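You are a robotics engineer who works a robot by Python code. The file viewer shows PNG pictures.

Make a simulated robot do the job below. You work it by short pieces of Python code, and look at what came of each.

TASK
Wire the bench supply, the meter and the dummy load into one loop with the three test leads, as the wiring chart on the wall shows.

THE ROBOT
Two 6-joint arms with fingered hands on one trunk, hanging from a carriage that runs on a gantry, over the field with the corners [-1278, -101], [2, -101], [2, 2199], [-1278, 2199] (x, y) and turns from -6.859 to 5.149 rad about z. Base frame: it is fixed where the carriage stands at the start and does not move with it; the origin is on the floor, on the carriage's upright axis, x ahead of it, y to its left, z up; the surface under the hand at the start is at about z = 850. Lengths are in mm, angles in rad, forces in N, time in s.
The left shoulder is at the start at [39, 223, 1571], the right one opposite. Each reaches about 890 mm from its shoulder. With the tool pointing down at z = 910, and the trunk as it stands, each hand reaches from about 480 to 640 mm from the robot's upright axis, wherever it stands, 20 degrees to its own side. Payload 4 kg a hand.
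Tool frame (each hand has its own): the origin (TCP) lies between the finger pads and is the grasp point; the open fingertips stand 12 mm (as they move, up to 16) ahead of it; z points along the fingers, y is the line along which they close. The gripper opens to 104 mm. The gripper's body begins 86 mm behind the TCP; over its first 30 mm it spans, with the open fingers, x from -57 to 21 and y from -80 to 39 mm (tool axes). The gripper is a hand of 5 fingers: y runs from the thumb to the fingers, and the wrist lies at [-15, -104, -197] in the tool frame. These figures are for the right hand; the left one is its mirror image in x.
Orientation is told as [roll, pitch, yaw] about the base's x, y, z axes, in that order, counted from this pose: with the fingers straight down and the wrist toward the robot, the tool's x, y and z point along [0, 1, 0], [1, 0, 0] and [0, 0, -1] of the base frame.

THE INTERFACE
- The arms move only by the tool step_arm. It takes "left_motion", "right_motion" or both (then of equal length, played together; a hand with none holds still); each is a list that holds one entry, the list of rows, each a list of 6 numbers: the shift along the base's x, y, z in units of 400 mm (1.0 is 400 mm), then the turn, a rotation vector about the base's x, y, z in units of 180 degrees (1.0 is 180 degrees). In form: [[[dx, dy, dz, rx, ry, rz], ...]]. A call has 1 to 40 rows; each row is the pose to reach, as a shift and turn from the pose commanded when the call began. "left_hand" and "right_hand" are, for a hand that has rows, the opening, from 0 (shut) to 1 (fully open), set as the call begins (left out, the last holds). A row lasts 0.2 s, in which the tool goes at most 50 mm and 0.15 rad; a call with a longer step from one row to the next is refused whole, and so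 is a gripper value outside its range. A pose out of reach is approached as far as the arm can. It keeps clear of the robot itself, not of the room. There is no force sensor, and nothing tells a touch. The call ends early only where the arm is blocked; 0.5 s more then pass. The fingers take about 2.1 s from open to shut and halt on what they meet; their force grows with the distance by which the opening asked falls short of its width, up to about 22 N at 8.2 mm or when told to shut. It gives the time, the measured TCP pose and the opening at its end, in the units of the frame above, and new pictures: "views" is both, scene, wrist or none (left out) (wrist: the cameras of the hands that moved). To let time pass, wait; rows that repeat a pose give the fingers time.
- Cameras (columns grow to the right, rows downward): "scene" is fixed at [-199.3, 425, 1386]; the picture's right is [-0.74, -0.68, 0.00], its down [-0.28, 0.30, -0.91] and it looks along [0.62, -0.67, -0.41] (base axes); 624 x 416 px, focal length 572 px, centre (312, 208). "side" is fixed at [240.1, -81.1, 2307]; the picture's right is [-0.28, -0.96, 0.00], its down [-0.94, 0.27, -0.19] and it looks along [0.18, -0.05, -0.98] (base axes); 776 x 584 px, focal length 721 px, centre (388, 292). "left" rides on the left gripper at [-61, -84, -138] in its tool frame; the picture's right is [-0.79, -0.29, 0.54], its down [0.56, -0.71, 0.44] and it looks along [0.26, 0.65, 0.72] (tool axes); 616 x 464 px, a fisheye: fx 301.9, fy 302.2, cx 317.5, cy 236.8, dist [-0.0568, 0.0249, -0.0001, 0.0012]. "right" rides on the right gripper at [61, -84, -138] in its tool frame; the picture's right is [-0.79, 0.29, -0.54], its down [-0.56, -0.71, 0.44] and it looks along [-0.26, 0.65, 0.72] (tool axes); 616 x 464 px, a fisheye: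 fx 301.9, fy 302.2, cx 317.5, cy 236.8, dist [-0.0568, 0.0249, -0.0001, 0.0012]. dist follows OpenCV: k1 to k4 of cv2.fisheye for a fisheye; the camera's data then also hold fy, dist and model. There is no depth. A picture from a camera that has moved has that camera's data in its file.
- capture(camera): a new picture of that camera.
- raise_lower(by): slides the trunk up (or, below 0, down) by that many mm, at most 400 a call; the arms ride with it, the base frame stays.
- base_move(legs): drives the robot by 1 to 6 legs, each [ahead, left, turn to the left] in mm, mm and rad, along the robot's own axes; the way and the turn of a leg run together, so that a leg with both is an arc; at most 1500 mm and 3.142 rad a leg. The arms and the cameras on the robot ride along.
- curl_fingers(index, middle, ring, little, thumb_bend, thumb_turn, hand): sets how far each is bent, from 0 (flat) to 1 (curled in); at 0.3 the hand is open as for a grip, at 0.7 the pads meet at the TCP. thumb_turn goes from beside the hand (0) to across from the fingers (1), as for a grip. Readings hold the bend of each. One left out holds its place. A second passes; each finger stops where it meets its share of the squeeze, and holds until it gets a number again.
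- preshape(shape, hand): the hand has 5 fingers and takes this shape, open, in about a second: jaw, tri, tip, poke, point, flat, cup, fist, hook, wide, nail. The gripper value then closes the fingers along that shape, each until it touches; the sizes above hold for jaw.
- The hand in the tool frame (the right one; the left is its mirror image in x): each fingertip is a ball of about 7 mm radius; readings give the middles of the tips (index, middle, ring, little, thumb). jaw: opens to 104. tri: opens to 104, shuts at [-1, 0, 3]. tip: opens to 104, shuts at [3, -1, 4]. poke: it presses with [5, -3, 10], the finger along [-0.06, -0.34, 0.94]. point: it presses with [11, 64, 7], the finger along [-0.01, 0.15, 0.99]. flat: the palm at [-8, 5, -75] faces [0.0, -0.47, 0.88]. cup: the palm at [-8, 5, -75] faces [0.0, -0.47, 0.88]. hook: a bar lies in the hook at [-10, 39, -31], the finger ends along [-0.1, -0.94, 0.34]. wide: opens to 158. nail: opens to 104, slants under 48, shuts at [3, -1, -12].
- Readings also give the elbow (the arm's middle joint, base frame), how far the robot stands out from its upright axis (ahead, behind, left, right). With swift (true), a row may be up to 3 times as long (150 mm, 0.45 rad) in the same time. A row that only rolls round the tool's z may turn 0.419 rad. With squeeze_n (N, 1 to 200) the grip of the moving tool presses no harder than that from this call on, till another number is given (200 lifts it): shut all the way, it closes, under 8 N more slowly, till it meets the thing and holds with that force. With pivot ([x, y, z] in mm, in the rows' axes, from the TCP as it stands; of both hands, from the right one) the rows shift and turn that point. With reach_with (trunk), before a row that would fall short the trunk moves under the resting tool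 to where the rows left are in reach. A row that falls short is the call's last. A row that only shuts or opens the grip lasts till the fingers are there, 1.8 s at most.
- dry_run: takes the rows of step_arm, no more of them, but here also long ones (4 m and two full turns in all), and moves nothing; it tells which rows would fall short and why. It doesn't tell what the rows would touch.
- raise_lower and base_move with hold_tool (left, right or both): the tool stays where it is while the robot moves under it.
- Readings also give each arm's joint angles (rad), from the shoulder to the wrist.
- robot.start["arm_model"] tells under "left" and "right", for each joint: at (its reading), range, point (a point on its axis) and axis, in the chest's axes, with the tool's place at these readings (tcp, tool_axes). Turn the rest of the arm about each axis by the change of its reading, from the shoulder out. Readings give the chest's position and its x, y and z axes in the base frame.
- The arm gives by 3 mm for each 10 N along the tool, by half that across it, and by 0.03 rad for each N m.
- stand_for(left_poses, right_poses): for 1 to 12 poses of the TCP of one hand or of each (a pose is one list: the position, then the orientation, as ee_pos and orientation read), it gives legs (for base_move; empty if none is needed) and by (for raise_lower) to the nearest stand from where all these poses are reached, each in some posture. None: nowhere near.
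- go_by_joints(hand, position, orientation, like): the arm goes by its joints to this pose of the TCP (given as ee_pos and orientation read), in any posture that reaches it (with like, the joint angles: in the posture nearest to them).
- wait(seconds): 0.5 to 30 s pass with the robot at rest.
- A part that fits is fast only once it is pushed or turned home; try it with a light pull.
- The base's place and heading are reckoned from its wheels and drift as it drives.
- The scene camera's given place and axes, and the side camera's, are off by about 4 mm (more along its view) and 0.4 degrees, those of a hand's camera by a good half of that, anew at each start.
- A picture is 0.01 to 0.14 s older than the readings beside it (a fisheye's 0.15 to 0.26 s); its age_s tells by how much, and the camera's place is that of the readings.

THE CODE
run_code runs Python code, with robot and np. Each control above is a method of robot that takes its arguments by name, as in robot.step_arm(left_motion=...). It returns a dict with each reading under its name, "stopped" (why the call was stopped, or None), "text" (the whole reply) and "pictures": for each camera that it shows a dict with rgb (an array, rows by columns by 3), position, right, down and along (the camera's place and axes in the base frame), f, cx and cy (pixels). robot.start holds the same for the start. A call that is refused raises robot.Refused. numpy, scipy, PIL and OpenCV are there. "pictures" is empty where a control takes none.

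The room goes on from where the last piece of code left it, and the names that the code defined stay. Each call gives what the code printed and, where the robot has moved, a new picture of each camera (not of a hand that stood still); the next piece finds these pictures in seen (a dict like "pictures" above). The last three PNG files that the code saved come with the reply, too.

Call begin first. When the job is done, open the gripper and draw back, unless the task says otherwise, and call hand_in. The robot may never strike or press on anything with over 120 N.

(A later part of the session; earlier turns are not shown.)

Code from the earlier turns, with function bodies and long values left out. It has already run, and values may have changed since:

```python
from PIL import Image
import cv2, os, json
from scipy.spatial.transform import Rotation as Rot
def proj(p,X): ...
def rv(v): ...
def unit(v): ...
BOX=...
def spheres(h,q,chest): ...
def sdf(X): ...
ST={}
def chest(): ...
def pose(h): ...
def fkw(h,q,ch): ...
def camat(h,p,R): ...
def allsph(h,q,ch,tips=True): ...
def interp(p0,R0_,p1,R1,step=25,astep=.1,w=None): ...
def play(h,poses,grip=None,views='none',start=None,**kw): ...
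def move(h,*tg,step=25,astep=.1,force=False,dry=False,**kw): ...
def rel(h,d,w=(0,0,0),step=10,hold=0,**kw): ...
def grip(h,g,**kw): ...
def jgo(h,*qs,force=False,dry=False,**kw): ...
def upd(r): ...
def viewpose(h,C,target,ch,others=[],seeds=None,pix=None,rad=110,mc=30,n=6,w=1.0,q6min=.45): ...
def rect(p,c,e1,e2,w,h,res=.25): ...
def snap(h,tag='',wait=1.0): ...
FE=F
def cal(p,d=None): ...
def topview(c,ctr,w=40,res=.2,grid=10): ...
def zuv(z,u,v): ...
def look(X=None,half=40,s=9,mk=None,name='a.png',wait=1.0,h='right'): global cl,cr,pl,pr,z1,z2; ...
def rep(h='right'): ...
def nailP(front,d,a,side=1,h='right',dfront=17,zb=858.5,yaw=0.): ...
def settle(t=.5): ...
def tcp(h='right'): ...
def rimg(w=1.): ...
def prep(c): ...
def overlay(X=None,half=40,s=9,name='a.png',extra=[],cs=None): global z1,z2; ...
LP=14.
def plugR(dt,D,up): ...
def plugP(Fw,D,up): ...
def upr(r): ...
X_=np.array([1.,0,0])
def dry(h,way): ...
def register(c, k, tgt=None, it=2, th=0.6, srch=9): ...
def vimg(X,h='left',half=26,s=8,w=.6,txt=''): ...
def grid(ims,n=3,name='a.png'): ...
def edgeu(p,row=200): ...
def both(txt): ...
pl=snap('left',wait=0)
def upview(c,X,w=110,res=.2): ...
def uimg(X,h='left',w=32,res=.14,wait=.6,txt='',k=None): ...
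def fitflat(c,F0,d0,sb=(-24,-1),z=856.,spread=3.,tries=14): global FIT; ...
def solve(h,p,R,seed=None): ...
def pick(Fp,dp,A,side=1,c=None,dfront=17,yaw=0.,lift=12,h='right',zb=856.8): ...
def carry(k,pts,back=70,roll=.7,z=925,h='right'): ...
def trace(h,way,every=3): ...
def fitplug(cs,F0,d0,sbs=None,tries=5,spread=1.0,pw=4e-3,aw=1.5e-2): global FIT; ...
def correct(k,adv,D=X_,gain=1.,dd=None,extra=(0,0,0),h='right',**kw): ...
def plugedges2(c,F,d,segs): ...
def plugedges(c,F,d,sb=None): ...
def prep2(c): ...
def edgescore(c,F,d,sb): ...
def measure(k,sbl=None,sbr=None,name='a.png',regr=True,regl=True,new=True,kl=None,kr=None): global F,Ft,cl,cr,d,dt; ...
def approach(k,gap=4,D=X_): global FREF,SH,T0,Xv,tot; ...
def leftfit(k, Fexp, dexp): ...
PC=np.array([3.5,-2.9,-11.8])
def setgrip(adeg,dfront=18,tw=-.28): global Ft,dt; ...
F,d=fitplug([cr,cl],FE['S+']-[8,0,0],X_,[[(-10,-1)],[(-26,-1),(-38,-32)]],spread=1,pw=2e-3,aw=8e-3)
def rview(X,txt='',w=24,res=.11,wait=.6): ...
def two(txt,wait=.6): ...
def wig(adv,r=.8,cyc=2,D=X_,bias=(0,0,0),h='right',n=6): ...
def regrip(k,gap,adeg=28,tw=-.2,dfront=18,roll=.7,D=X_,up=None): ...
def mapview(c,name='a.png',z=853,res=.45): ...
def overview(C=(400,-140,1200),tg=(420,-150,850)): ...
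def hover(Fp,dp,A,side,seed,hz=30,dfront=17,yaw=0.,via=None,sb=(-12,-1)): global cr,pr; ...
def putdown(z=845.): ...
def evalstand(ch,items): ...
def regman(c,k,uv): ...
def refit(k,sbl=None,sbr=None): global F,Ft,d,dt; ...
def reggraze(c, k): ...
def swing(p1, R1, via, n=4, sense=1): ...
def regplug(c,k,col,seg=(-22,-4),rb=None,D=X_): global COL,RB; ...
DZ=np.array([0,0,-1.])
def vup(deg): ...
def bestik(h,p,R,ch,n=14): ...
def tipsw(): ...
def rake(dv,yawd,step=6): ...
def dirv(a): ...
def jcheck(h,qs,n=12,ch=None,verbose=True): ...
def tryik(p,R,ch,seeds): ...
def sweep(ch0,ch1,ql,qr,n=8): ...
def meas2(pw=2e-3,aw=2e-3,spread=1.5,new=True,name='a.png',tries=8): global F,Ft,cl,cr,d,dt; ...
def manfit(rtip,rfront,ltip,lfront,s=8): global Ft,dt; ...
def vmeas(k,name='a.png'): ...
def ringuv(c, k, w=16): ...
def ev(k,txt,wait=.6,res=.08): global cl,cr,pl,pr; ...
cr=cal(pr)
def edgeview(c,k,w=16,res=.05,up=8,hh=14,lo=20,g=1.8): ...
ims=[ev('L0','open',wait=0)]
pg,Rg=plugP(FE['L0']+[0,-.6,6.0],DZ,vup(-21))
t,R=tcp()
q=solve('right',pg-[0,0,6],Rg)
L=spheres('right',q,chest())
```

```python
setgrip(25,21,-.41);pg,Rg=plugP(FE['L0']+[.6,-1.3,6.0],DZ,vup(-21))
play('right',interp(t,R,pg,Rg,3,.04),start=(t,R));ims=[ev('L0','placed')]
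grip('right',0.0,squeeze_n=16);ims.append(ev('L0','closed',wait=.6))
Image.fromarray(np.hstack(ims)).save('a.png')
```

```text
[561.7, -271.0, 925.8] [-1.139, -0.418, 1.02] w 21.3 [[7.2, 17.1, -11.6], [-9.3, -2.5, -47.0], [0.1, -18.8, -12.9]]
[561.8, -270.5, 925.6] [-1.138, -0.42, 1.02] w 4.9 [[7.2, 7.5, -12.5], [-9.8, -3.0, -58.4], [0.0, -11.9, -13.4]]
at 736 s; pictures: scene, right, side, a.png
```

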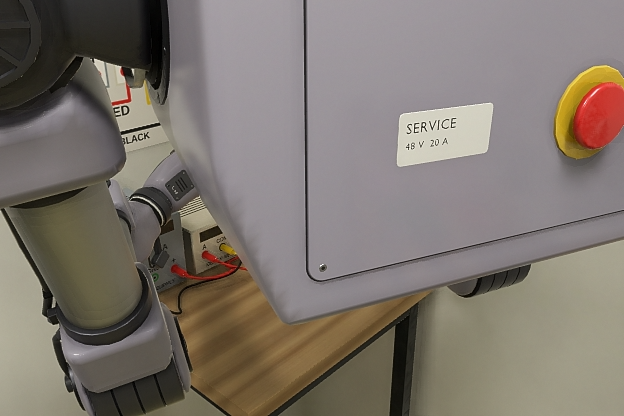

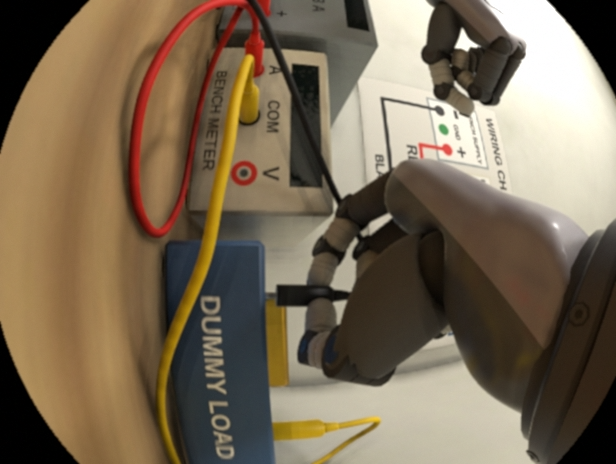

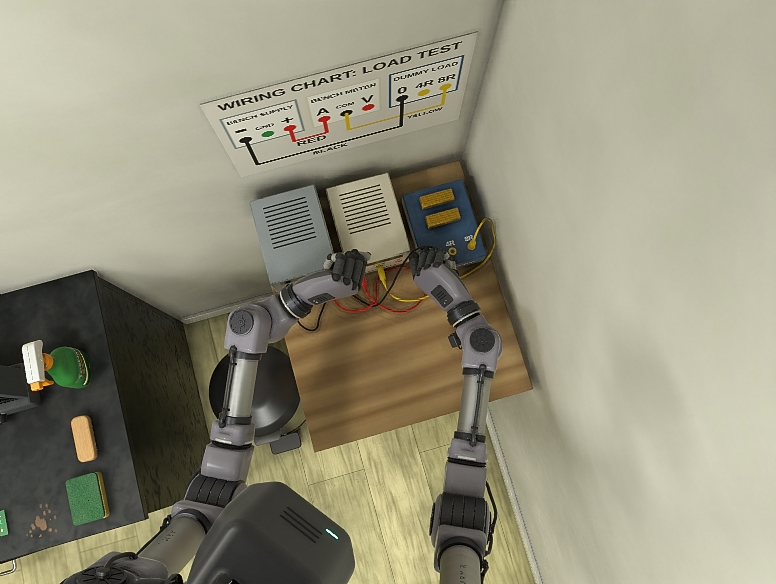

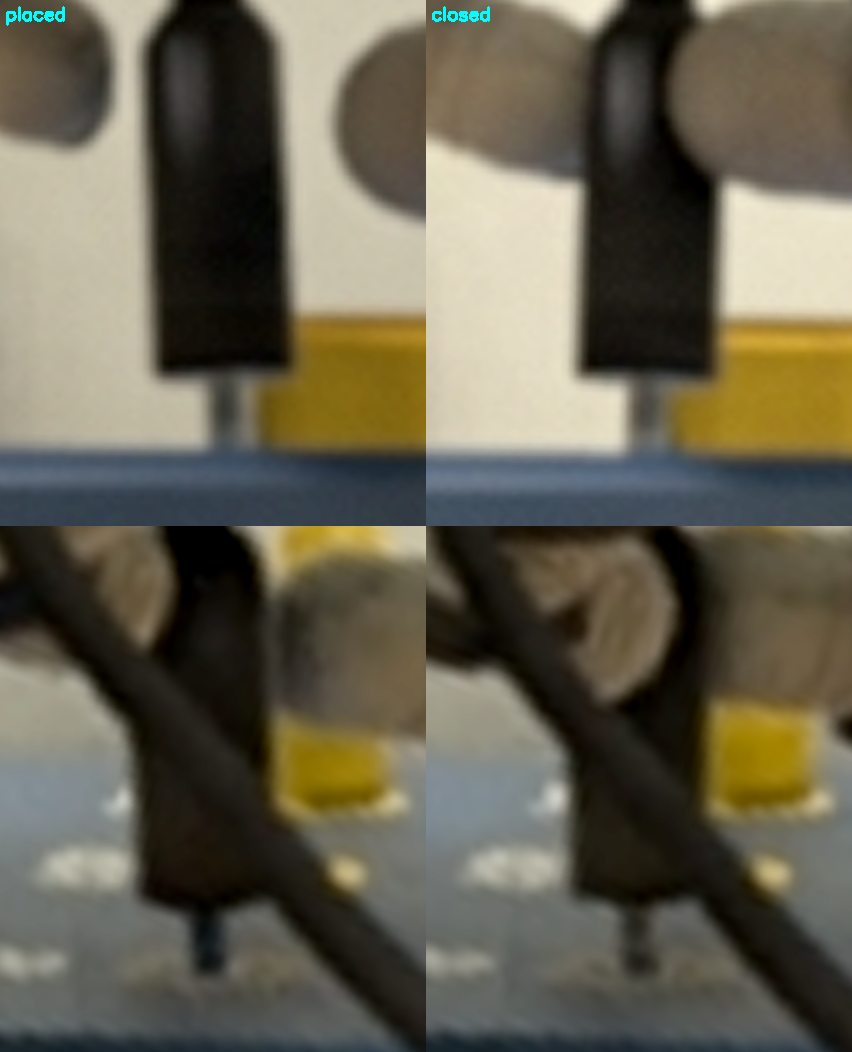

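```python
wig(4.5,r=.6,cyc=1,D=DZ,bias=(-.3,1.2,0));ims=[ev('L0','4.5',wait=.5)]
wig(3.5,r=.7,cyc=1,D=DZ,bias=(-.2,.4,0));ims.append(ev('L0','8',wait=.5))
wig(2.5,r=.7,cyc=1,D=DZ);ims.append(ev('L0','10.5',wait=.5))
Image.fromarray(np.hstack(ims)).save('a.png')
```

```text
[559.7, -269.8, 923.2] [-1.14, -0.422, 1.02] w 4.8 [[7.2, 7.5, -12.5], [-10.2, -1.7, -59.2], [-1.0, -11.6, -14.1]]
[560.7, -269.8, 922.0] [-1.141, -0.423, 1.022] w 4.9 [[7.2, 7.5, -12.5], [-10.2, -1.7, -59.2], [-3.0, -11.0, -14.4]]
[559.9, -270.3, 919.8] [-1.141, -0.423, 1.022] w 4.9 [[7.2, 6.8, -13.0], [-10.2, -1.7, -59.2], [-3.0, -11.0, -14.4]]
at 742 s; pictures: scene, right, side, a.png
```

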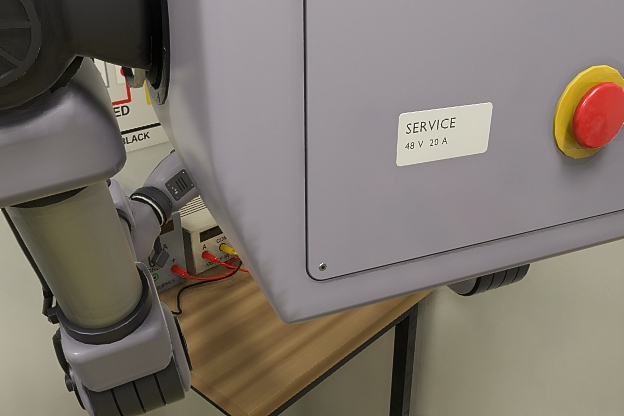

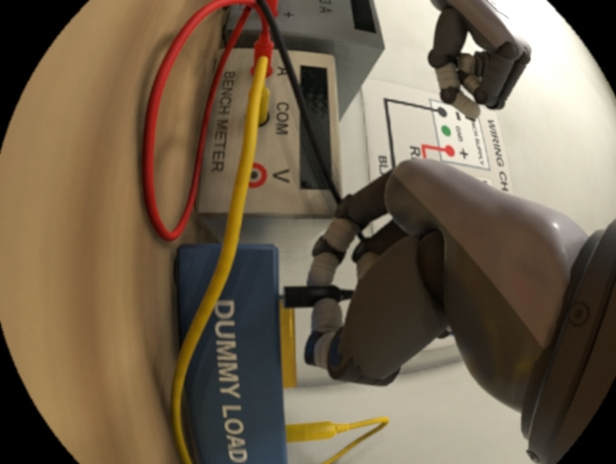

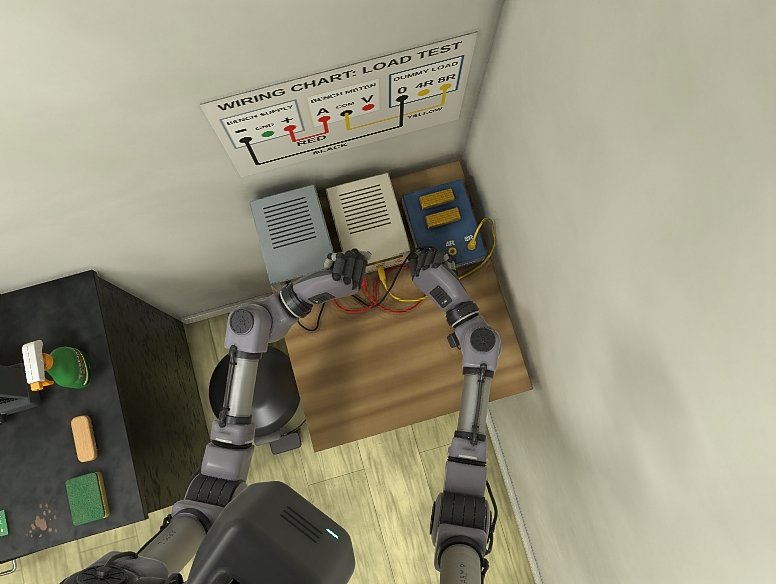

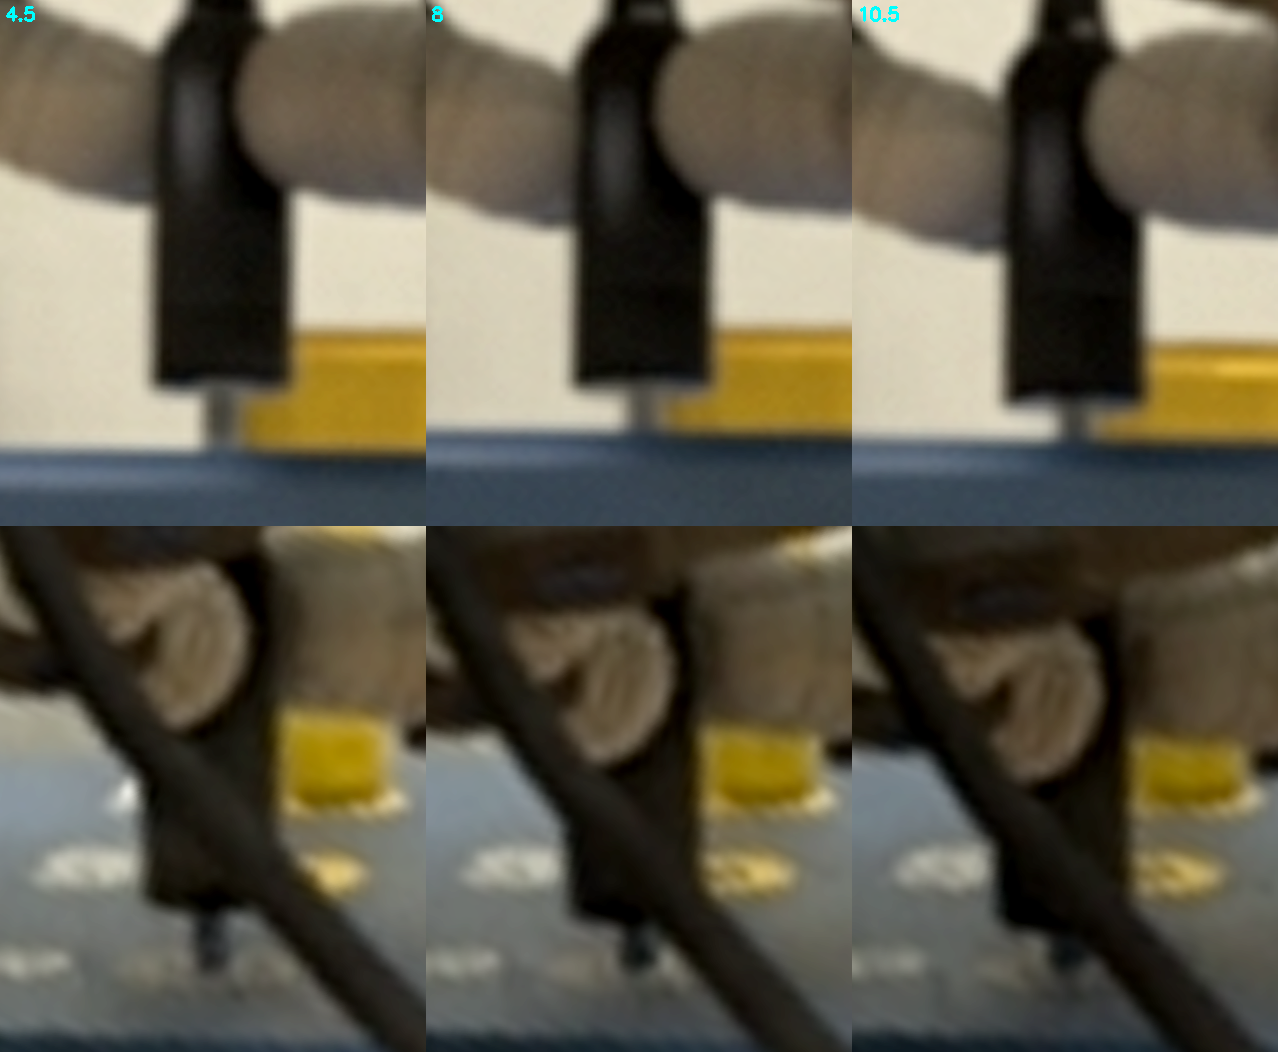

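```python
def rollpush(deg,adv):
    p,R=pose('right');w=-vup(-21)*np.radians(deg);lev=R@PC
    rel('right',lev-rv(w)@lev+DZ*adv,w,step=1.)
rollpush(3,1.);wig(2.,r=.7,cyc=1,D=DZ);ims=[ev('L0','13.5',wait=.5)]
wig(2.,r=.7,cyc=1,D=DZ);ims.append(ev('L0','15.5',wait=.5))
Image.fromarray(np.hstack(ims)).save('a.png')
```

```text
[561.2, -269.6, 917.1] [-1.126, -0.471, 1.015] w 4.8 [[7.2, 6.8, -13.0], [-10.2, -1.7, -59.2], [-3.0, -11.0, -14.4]]
[561.3, -269.1, 917.0] [-1.129, -0.469, 1.017] w 5.0 [[7.2, 6.8, -13.0], [-10.2, -1.7, -59.2], [-4.7, -11.6, -13.4]]
at 747 s; pictures: scene, right, side, a.png
```

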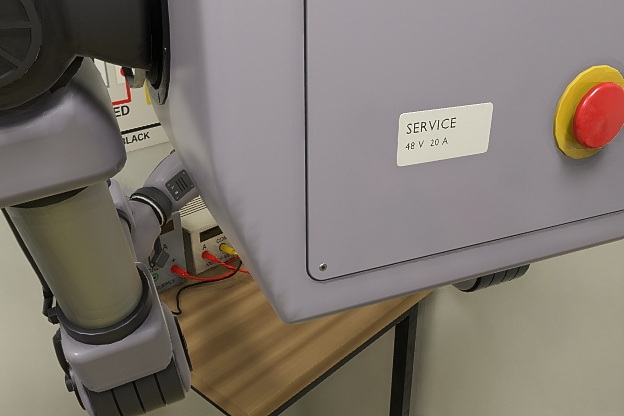

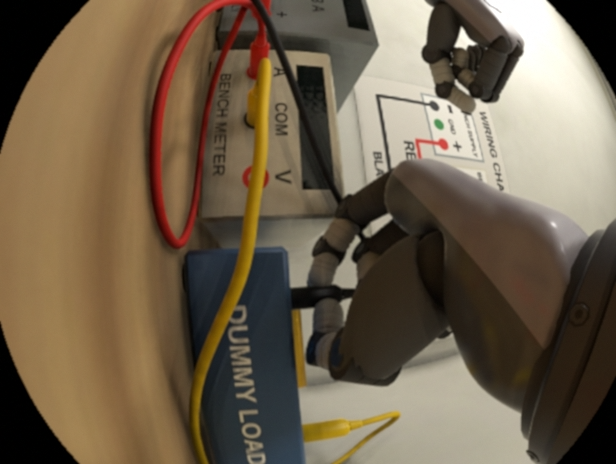

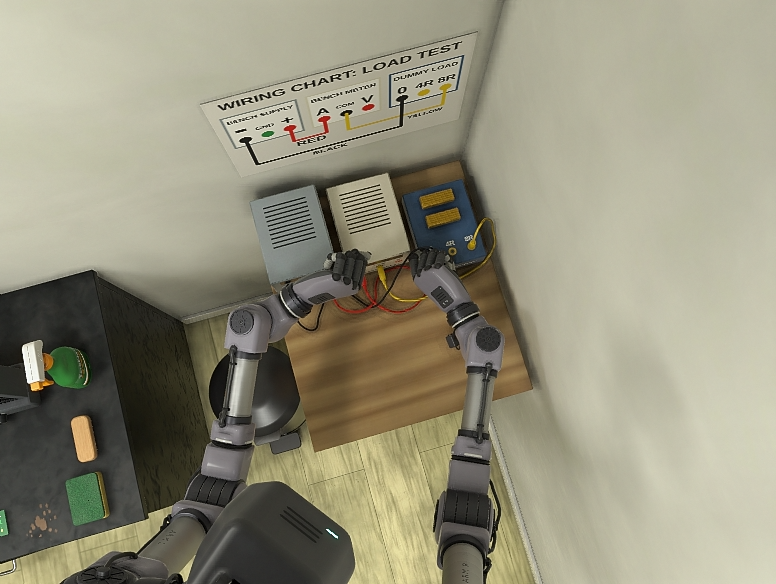

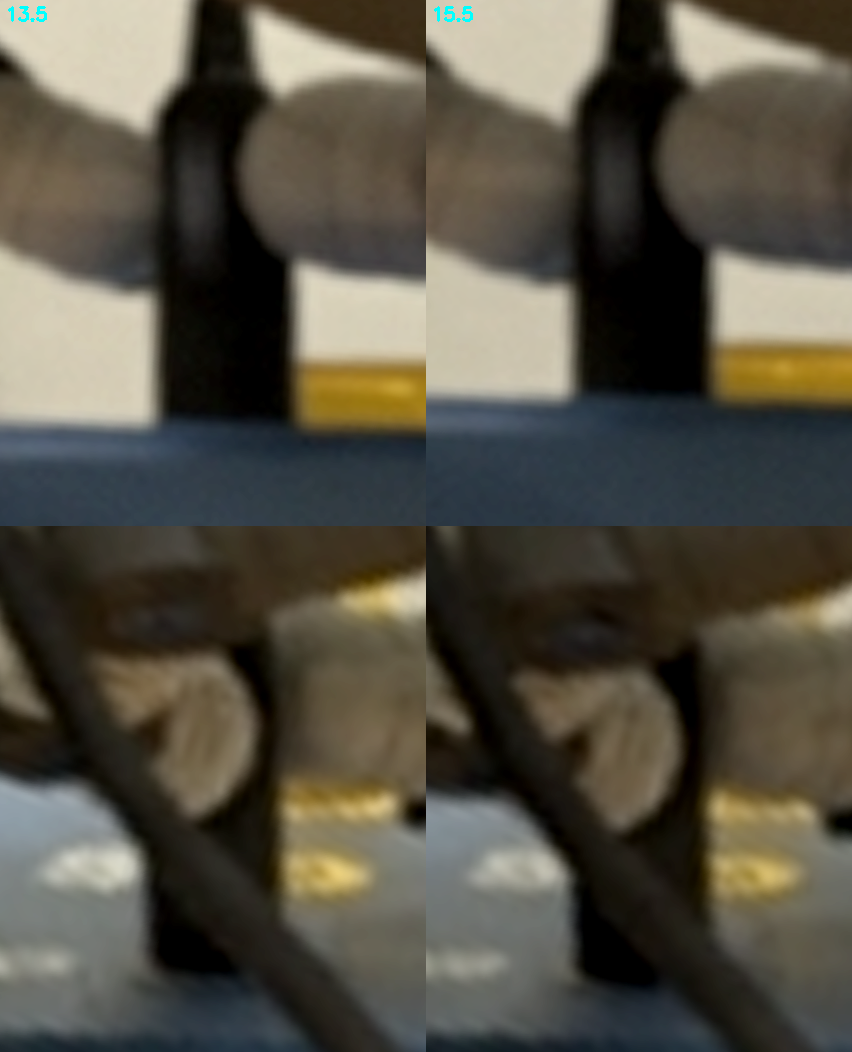

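```python
print(cr['position'])
wig(1.3,r=.6,cyc=1,D=DZ);ims=[ev('L0','16.8',wait=.5)]
rel('right',[0,-.5,8.],step=3);grip('right',0.22);ims.append(ev('L0','open',wait=.6));print(cr['position'])
p,R=pose('right');dz=899.8-cr['position'][2]
move('right',(p+vup(-21)*20+[0,0,6],None),step=6)
ims.append(ev('L0','b1'))
Image.fromarray(np.hstack(ims)).save('a.png')
Image.fromarray(pl['rgb'][:260,300:]).resize((316*4,260*4),Image.BICUBIC).save('b.png')
```

```text
[ 393.34 -255.15  883.53]
[561.2, -269.4, 916.9] [-1.129, -0.47, 1.017] w 5.0 [[7.2, 6.8, -13.0], [-10.2, -1.7, -59.2], [-4.7, -11.6, -13.4]]
[558.3, -269.1, 917.0] [-1.125, -0.467, 1.016] w 24.2 [[8.4, 18.6, -10.9], [-10.5, -2.2, -47.0], [0.7, -19.3, -12.3]]
[ 390.63 -255.91  883.83]
  path right: n 4 err 0.0000 margin 0.25 clear 10 arms 115 dq 0.04 [ 0.26  0.05  0.    1.34  1.52 -0.64 -2.41]
  off [-0.63 -0.37 -0.5 ] [ 0.1   0.06 -0.06]
[540.4, -263.6, 923.3] [-1.123, -0.468, 1.014] w 23.7 [[7.4, 17.3, -12.1], [-9.8, -3.9, -46.9], [0.7, -19.3, -12.3]]
at 754 s; pictures: scene, right, side, a.png, b.png
```

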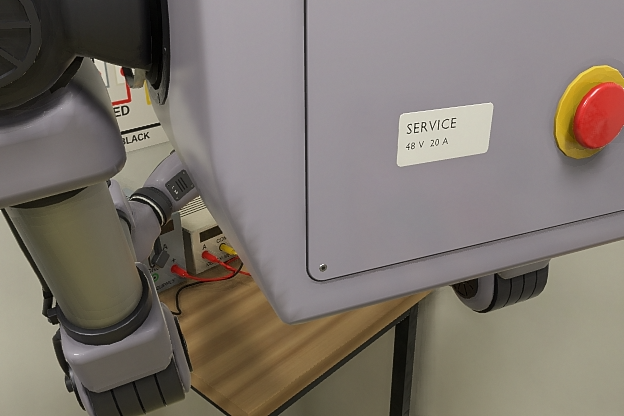

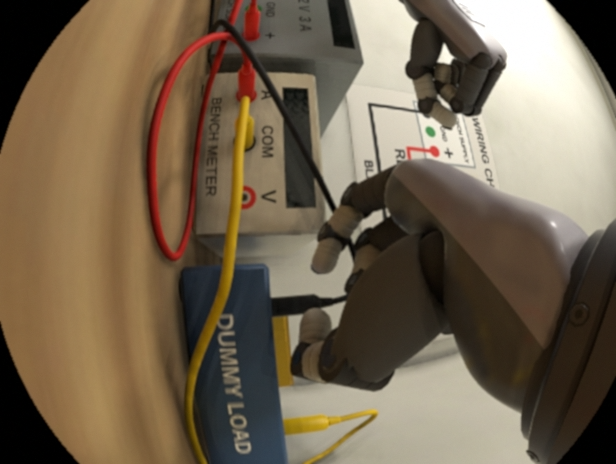

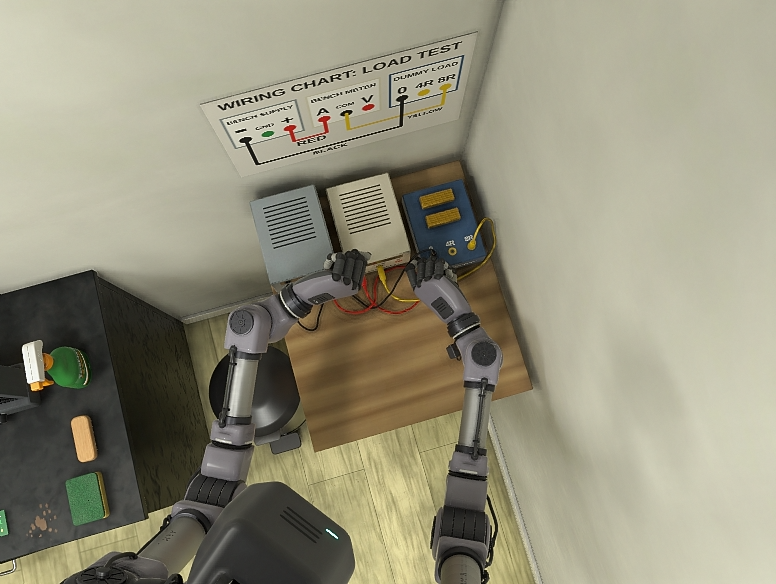

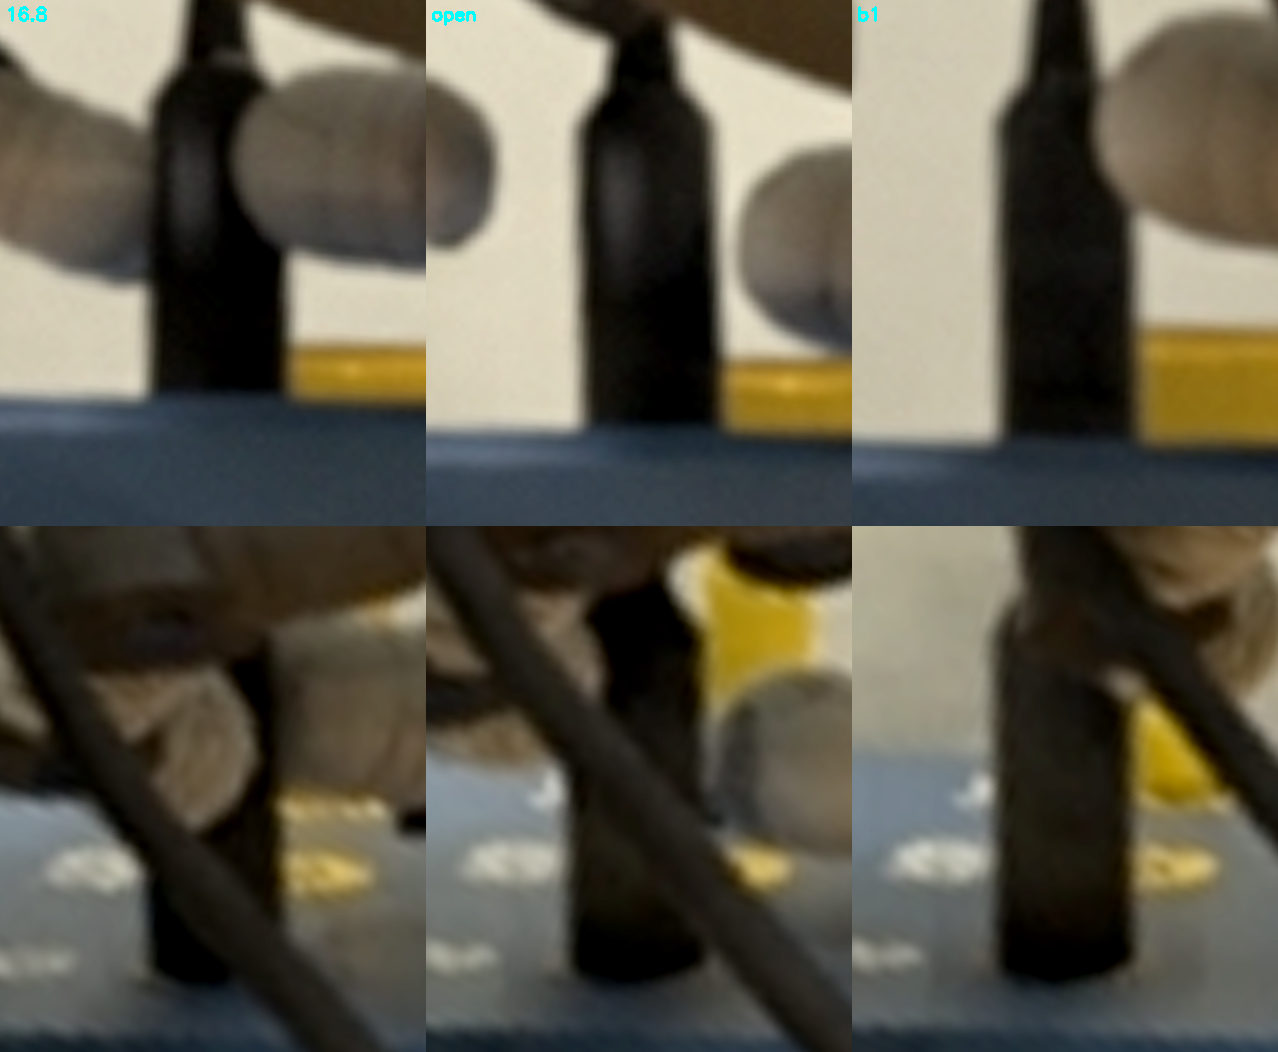

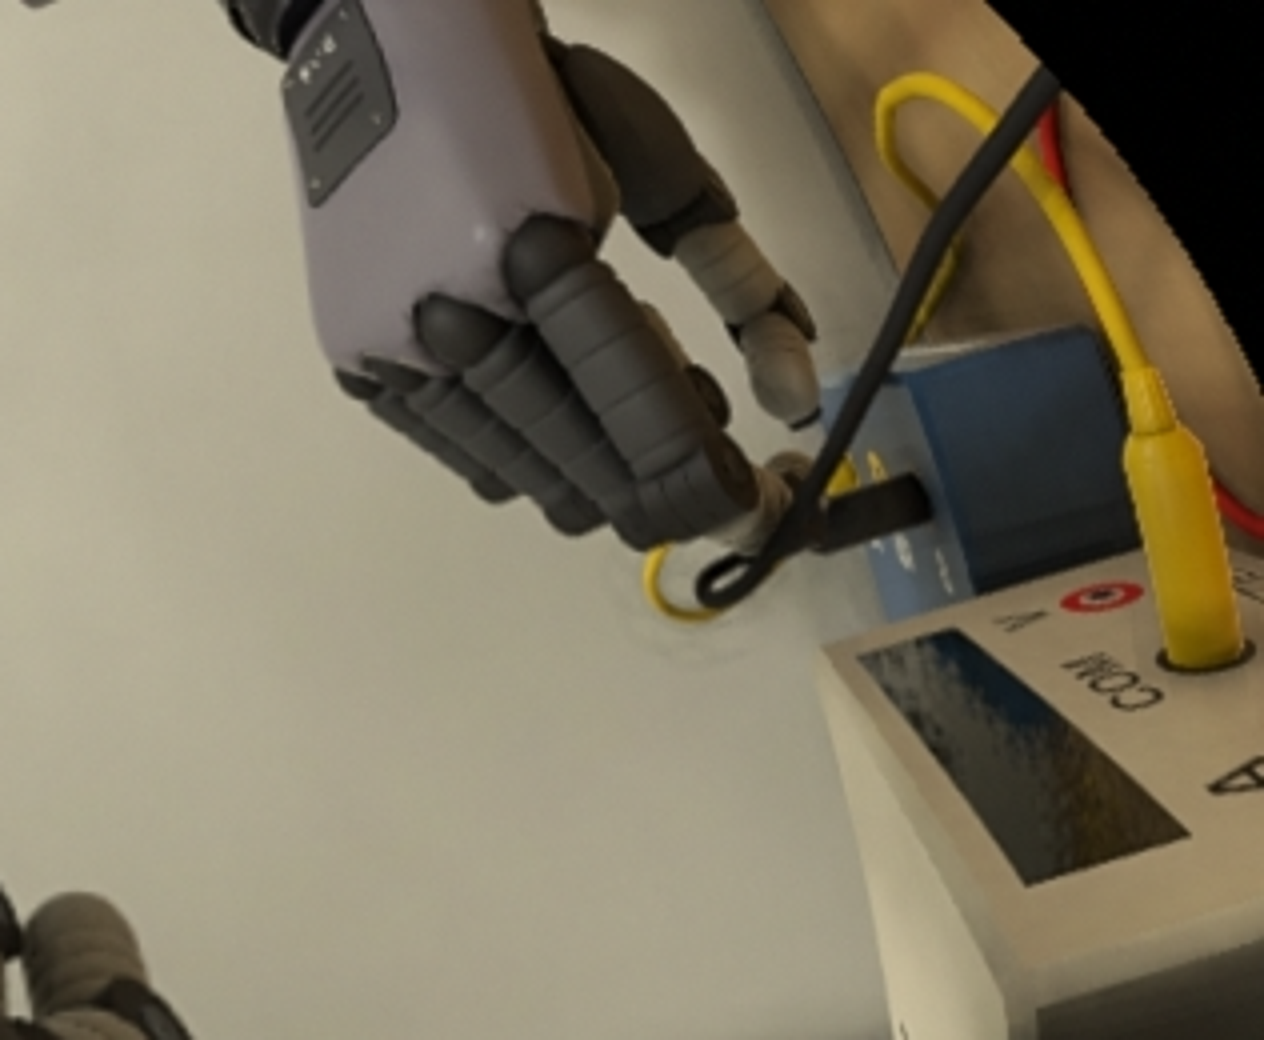

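```python
p,R=pose('right')
move('right',(p+[-25,-6,4],None),step=6);move('right',(p+[-45,-12,11],None),step=8)
pr=snap('right');cr=cal(pr);print(cr['position'])
Image.fromarray(np.hstack([edgeview(cr,k,up=16,hh=24,res=.07,lo=0,g=1.5) for k in('L0','L8')])).save('a.png')
```

```text
path right: n 5 err 0.0000 margin 0.26 clear 15 arms 117 dq 0.03 [ 0.19  0.09  0.    1.44  1.52 -0.64 -2.36]
  off [-0.1 -0.4  0. ] [0. 0. 0.]
  path right: n 3 err 0.0000 margin 0.30 clear 21 arms 126 dq 0.03 [ 0.14  0.12  0.    1.52  1.51 -0.64 -2.3 ]
  off [-2.2  1.1  1.2] [0. 0. 0.]
[ 325.71 -259.45  902.37]
at 757 s; pictures: scene, right, side, a.png
```

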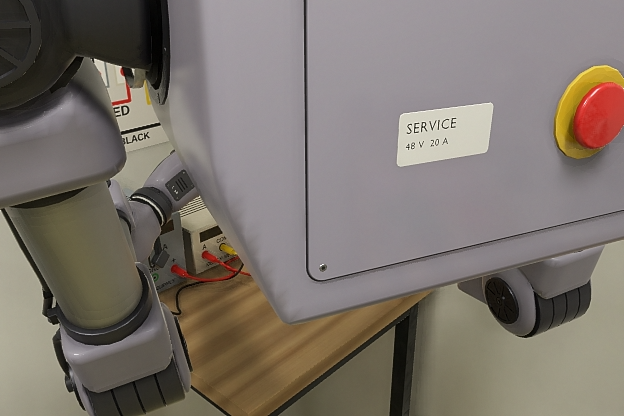

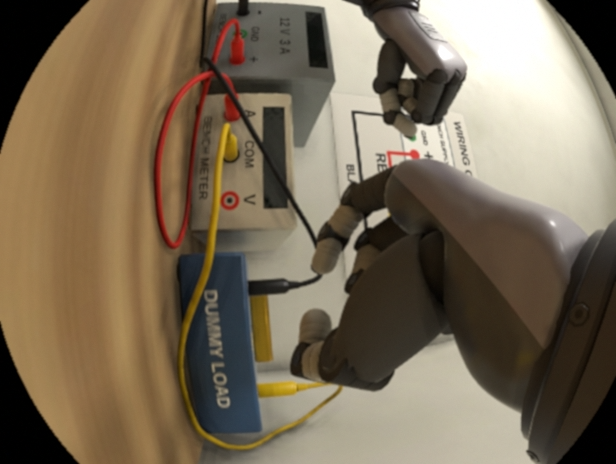

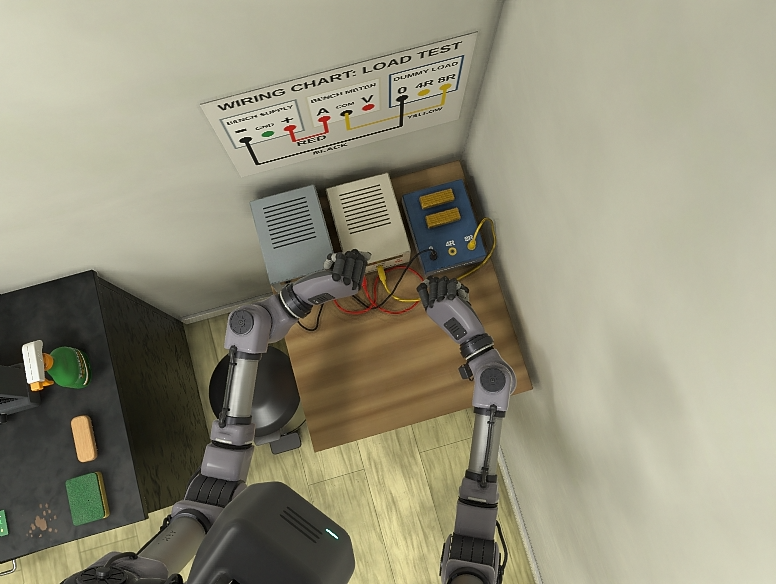

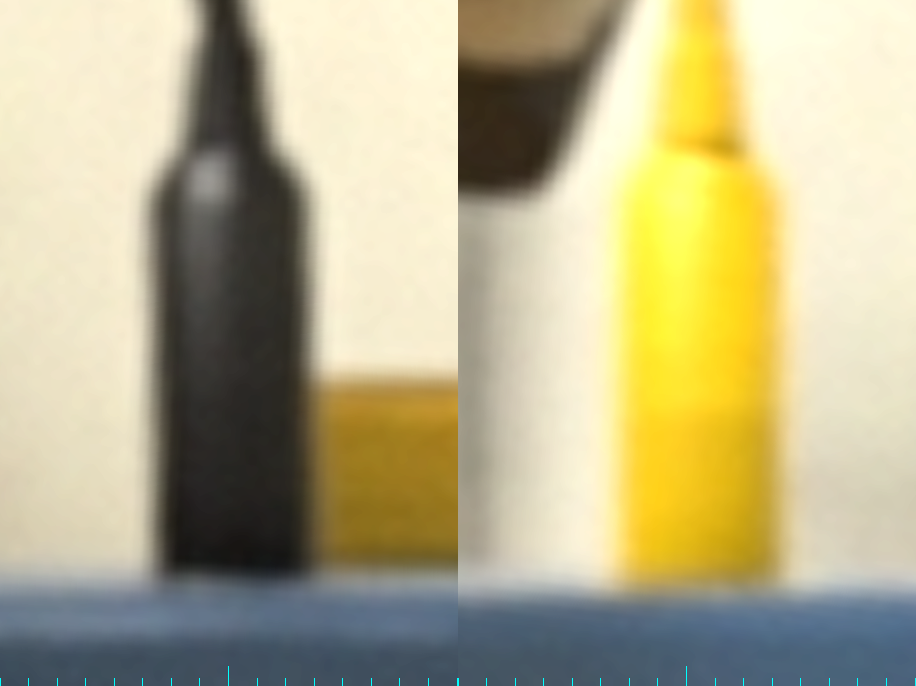

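```python
BOX.append(((480,-275,880),(560,-120,975)))
p,R=pose('right');move('right',(p+[-45,0,25],None),step=12)
ch=chest();ch1=list(ch);ch1[2]+=170;sweep(ch,ch1,ST['left_joint angles'],ST['right_joint angles'],6)
upd(robot.raise_lower(by=170));settle();ch=chest();print(ch)
ql0=np.array(ST['left_joint angles']);qLb=np.array([-.15,.25,0,1.9,1.3,-.8,-2.4])
w=jcheck('left',[ql0,qLb],n=6);assert w>40
jgo('left',qLb)
O=[allsph('left',ST['left_joint angles'],ch)]
VL=viewpose('right',np.array((548,-75,1090)),np.array([555,-65,887.]),ch,O,mc=35,pix=(200,200),rad=70,seeds=[ST['right_joint angles'],[.3,0,0,1.5,.4,-1.3,2.2],[.3,0,0,1.5,.4,-1.3,0],[.3,0,0,1.5,0,-1.,-2.]])
for cst,q in VL:
    p,R=fkw('right',q,ch);c=camat('right',p,R);print('%.1f'%cst,q,c['position'],p,[proj(c,FE[k]) for k in('S-','MC')])
```

```text
path right: n 5 err 0.0000 margin 0.33 clear 32 arms 132 dq 0.05 [-0.01  0.19  0.    1.76  1.44 -0.62 -2.14]
  off [ 1.6 -0.3  0.9] [0. 0. 0.]
   [  -4.9   130.4  1372.9    -0.41] 28 14 137
   [  -4.9   130.4  1401.23   -0.41] 30 19 137
   [  -4.9   130.4  1429.57   -0.41] 41 37 137
   [  -4.9   130.4  1457.9    -0.41] 60 46 137
   [  -4.9   130.4  1486.23   -0.41] 83 46 137
   [  -4.9   130.4  1514.57   -0.41] 108 46 137
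   [  -4.9   130.4  1542.9    -0.41] 134 46 137
[-6.9, 129.6, 1539.8, -0.414]
   [ 0.25 -0.14  0.    1.51  1.67 -0.83 -2.85] [ 579.29 -121.28 1228.43] 133 15 135
   [ 0.12 -0.01  0.    1.64  1.55 -0.82 -2.7 ] [ 575.14  -42.93 1168.71] 114 15 182
   [-0.02  0.12  0.    1.77  1.42 -0.81 -2.55] [ 561.12   33.69 1126.08] 123 18 242
   [-0.15  0.25  0.    1.9   1.3  -0.8  -2.4 ] [ 540.29  103.88 1100.88] 115 18 300
  path left: n 11 err 0.0000 margin 0.09 clear 113 arms 145 dq 0.05 [-0.15  0.25  0.    1.9   1.3  -0.8  -2.4 ]
23.0 [ 0.71 -0.15  0.    0.38  0.51 -1.37  0.96] [ 481.74 -189.91 1069.4 ] [414.53 -86.45 949.75] [array([128.83, 204.69]), array([242.66,  23.67])]
28.0 [ 0.87 -0.15  0.    0.36  0.98 -0.81 -1.9 ] [ 450.58 -186.33 1090.73] [ 600.01 -158.7  1010.45] [array([140.38, 144.36]), array([146.33, 343.26])]
29.6 [ 0.84 -0.15  0.    0.48  0.76 -0.86 -1.44] [ 454.94 -191.37 1122.31] [ 588.68 -180.22 1014.94] [array([127.65, 162.83]), array([176.28, 338.36])]
31.6 [ 0.89 -0.15  0.    0.44  0.52 -0.97 -0.74] [ 475.2  -189.79 1170.29] [ 558.77 -190.87 1020.11] [array([130.92, 210.88]), array([244.67, 327.07])]
at 765 s; pictures: scene, right, left, side
```

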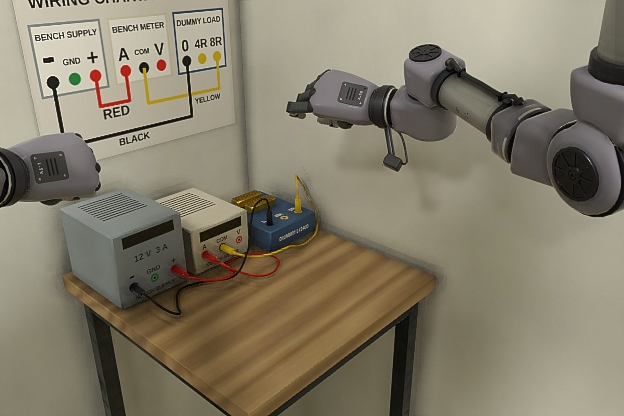

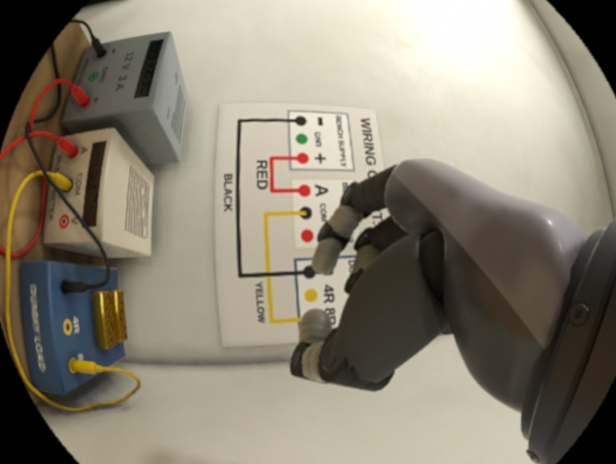

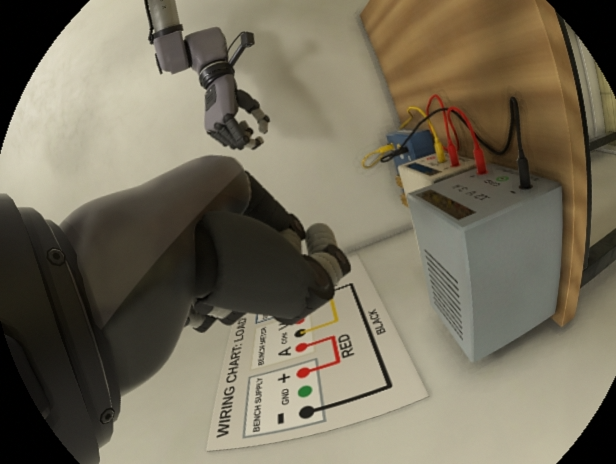

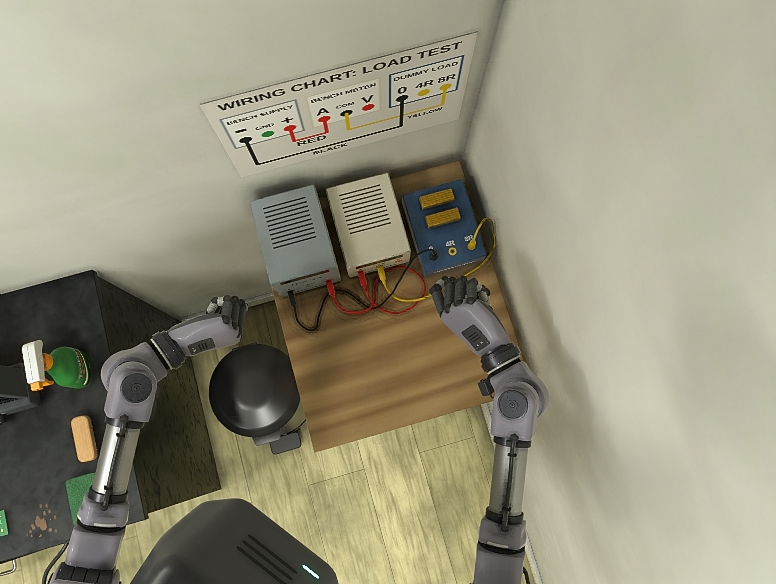

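```python
O=[allsph('right',ST['right_joint angles'],ch)]
VL=viewpose('left',np.array((550,-30,1080)),np.array([550,-55,887.]),ch,O,mc=50,pix=(420,190),rad=70,seeds=[ST['left_joint angles'],[.5,-.1,0,.9,1.5,-1.2,-2.],[.5,-.1,0,.9,.8,-1.3,-1.3],[.5,-.1,0,.9,0,-1.3,-2.5]])
for cst,q in VL:
    p,R=fkw('left',q,ch);c=camat('left',p,R);print('%.1f'%cst,q,c['position'],p,[proj(c,FE[k]) for k in('S-','MC')],round(jcheck('left',[ST['left_joint angles'],q],verbose=False)))
```

```text
14.8 [ 0.71 -0.15  0.    0.79  0.74 -1.34 -2.66] [ 600.17   60.04 1108.95] [ 594.47  -98.48 1043.93] [array([577.04, 121.21]), array([422.92, 225.15])] 27
15.0 [ 0.73 -0.15  0.    0.77  0.73 -1.31 -2.59] [ 598.81   60.19 1111.45] [ 601.09  -97.16 1043.44] [array([581.31, 132.75]), array([419.84, 221.46])] 26
15.5 [ 0.73 -0.15  0.    0.79  0.7  -1.28 -2.41] [ 591.57   63.22 1118.72] [ 610.08  -90.   1044.09] [array([586.93, 165.86]), array([415.44, 217.79])] 28
15.9 [ 0.73 -0.15  0.    0.79  0.66 -1.24 -2.27] [ 587.61   63.87 1124.84] [ 620.04  -83.88 1044.16] [array([586.97, 186.33]), array([412.04, 209.35])] 28
at 765 s; pictures: none, as the robot has not moved
```

```python
VL=viewpose('left',np.array((545,160,1010)),np.array([550,-40,887.]),ch,O,mc=55,pix=(440,170),rad=60,seeds=[ST['left_joint angles'],[.3,0,0,1.2,1.6,-1.2,-2.3]])
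for cst,q in VL:
    p,R=fkw('left',q,ch);c=camat('left',p,R);print('%.1f'%cst,q,c['position'],p,[proj(c,FE[k]) for k in('S-','MC')],round(jcheck('left',[ST['left_joint angles'],q],verbose=False)))
q=VL[0][1];assert jcheck('left',[ST['left_joint angles'],q],verbose=False)>35
jgo('left',q);pl=snap('left');cl=cal(pl);print(cl['position'])
ims=[]
for k in('S-','S+','MA','MC'):
    X=FE[k]-[15,0,0];v=unit(X-cl['position']);e1=unit(-X_+v*(v@X_));e2=np.cross(v,e1)
    im=rect(cl,X,e1,e2,32,16,.1);im=(255*(im/255.)**.7).astype(np.uint8);cv2.putText(im,k,(5,20),0,.6,(0,255,255),2);ims.append(im)
Image.fromarray(np.vstack([np.hstack(ims[:2]),np.hstack(ims[2:])])).save('a.png')
```

```text
0.9 [ 0.24  0.12  0.    1.33  1.46 -1.06 -2.85] [ 541.39  170.66 1033.66] [ 590.57    8.11 1057.01] [array([554.16, 140.41]), array([444.79, 166.02])] 54
1.0 [ 0.24  0.12  0.    1.33  1.46 -1.06 -2.84] [ 541.04  170.7  1034.2 ] [ 590.57    8.15 1056.89] [array([555.38, 143.48]), array([445.52, 167.54])] 54
  path left: n 5 err 0.0001 margin 0.15 clear 81 arms 245 dq 0.12 [ 0.24  0.12  0.    1.33  1.46 -1.06 -2.85]
[ 541.61  172.04 1033.08]
at 768 s; pictures: scene, left, side, a.png
```

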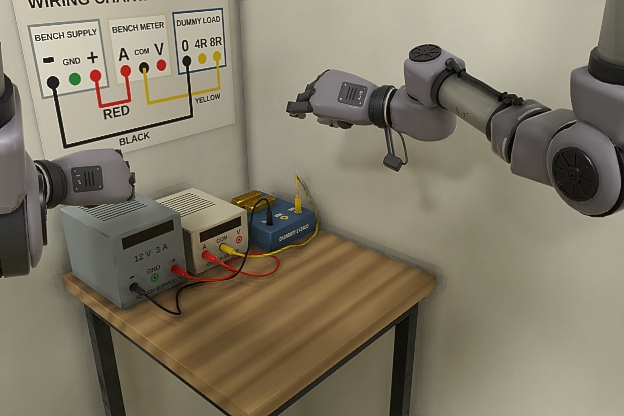

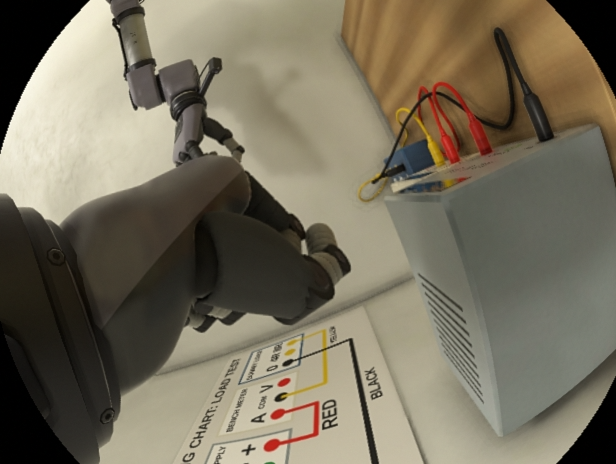

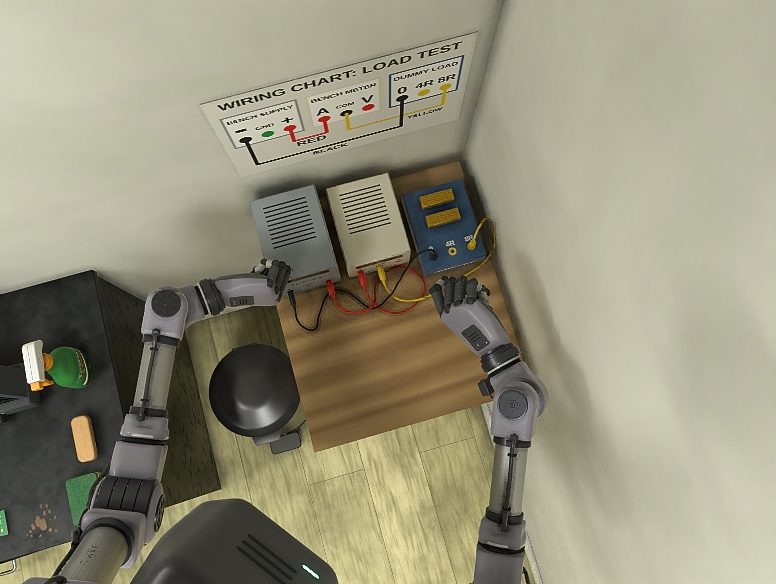

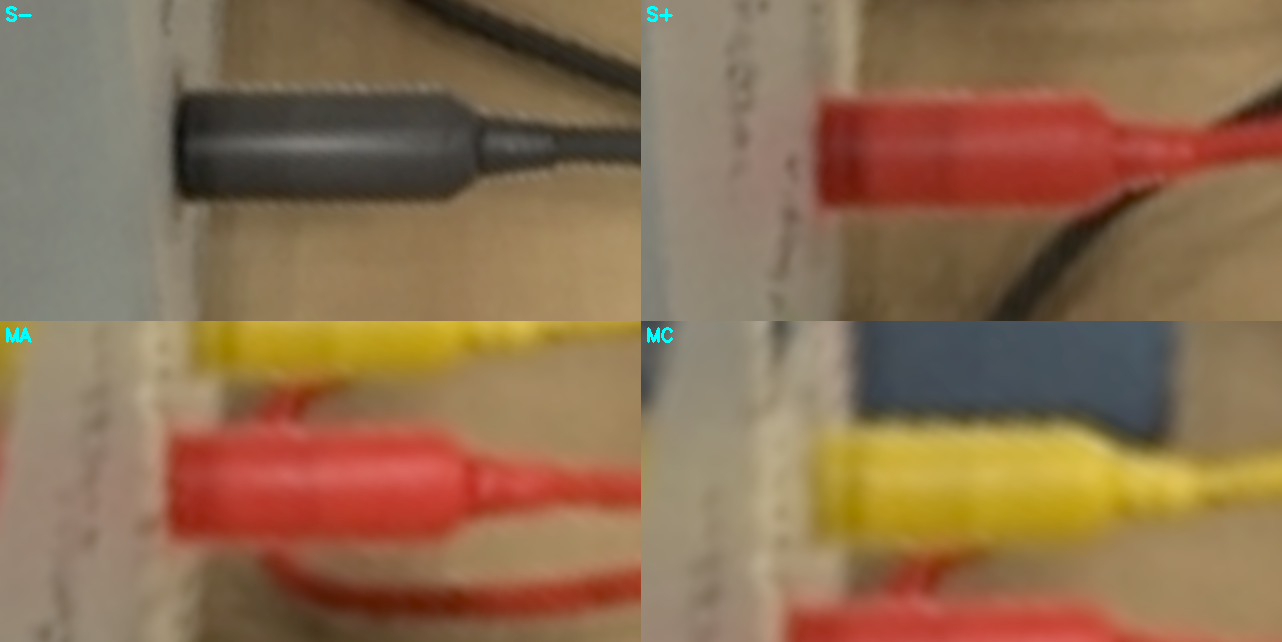

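```python
qLb=np.array([-.2,.2,0,2.05,1.3,-.8,-2.4]);assert jcheck('left',[ST['left_joint angles'],qLb],verbose=False)>35
jgo('left',qLb)
p,R=pose('right');move('right',(p+[-60,25,40],None),step=15)
upd(robot.raise_lower(by=50))
upd(robot.preshape(shape='jaw',hand='right'));upd(robot.preshape(shape='jaw',hand='left'))
grip('right',1.0);grip('left',1.0);settle(5)
print(pose('right')[0],pose('left')[0],ST['right_gripper_width'],ST['left_gripper_width'])
a=robot.capture(camera='side')['pictures']['side']['rgb'];b=robot.start['pictures']['side']['rgb']
Image.fromarray(np.hstack([b[150:460,190:560],a[150:460,190:560]])).resize((1480,620),Image.BICUBIC).save('a.png')
s=robot.capture(camera='scene')['pictures']['scene']['rgb'];Image.fromarray(s[0:340,20:350]).resize((990,1020),Image.BICUBIC).save('b.png')
```

```text
path left: n 6 err 0.0001 margin 0.26 clear 98 arms 255 dq 0.17 [-0.2   0.2   0.    2.05  1.3  -0.8  -2.4 ]
  path right: n 6 err 0.0000 margin 0.38 clear 49 arms 268 dq 0.07 [-0.2   0.21  0.    2.07  1.26 -0.61 -1.91]
  off [-0.8 -1.6 -0.2] [ 0.1  -0.06 -0.06]
[ 390.1 -249.3 1221.1] [ 513.7   78.6 1201.8] 98.6 97.1
at 784 s; pictures: scene, right, left, side, a.png, b.png
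```

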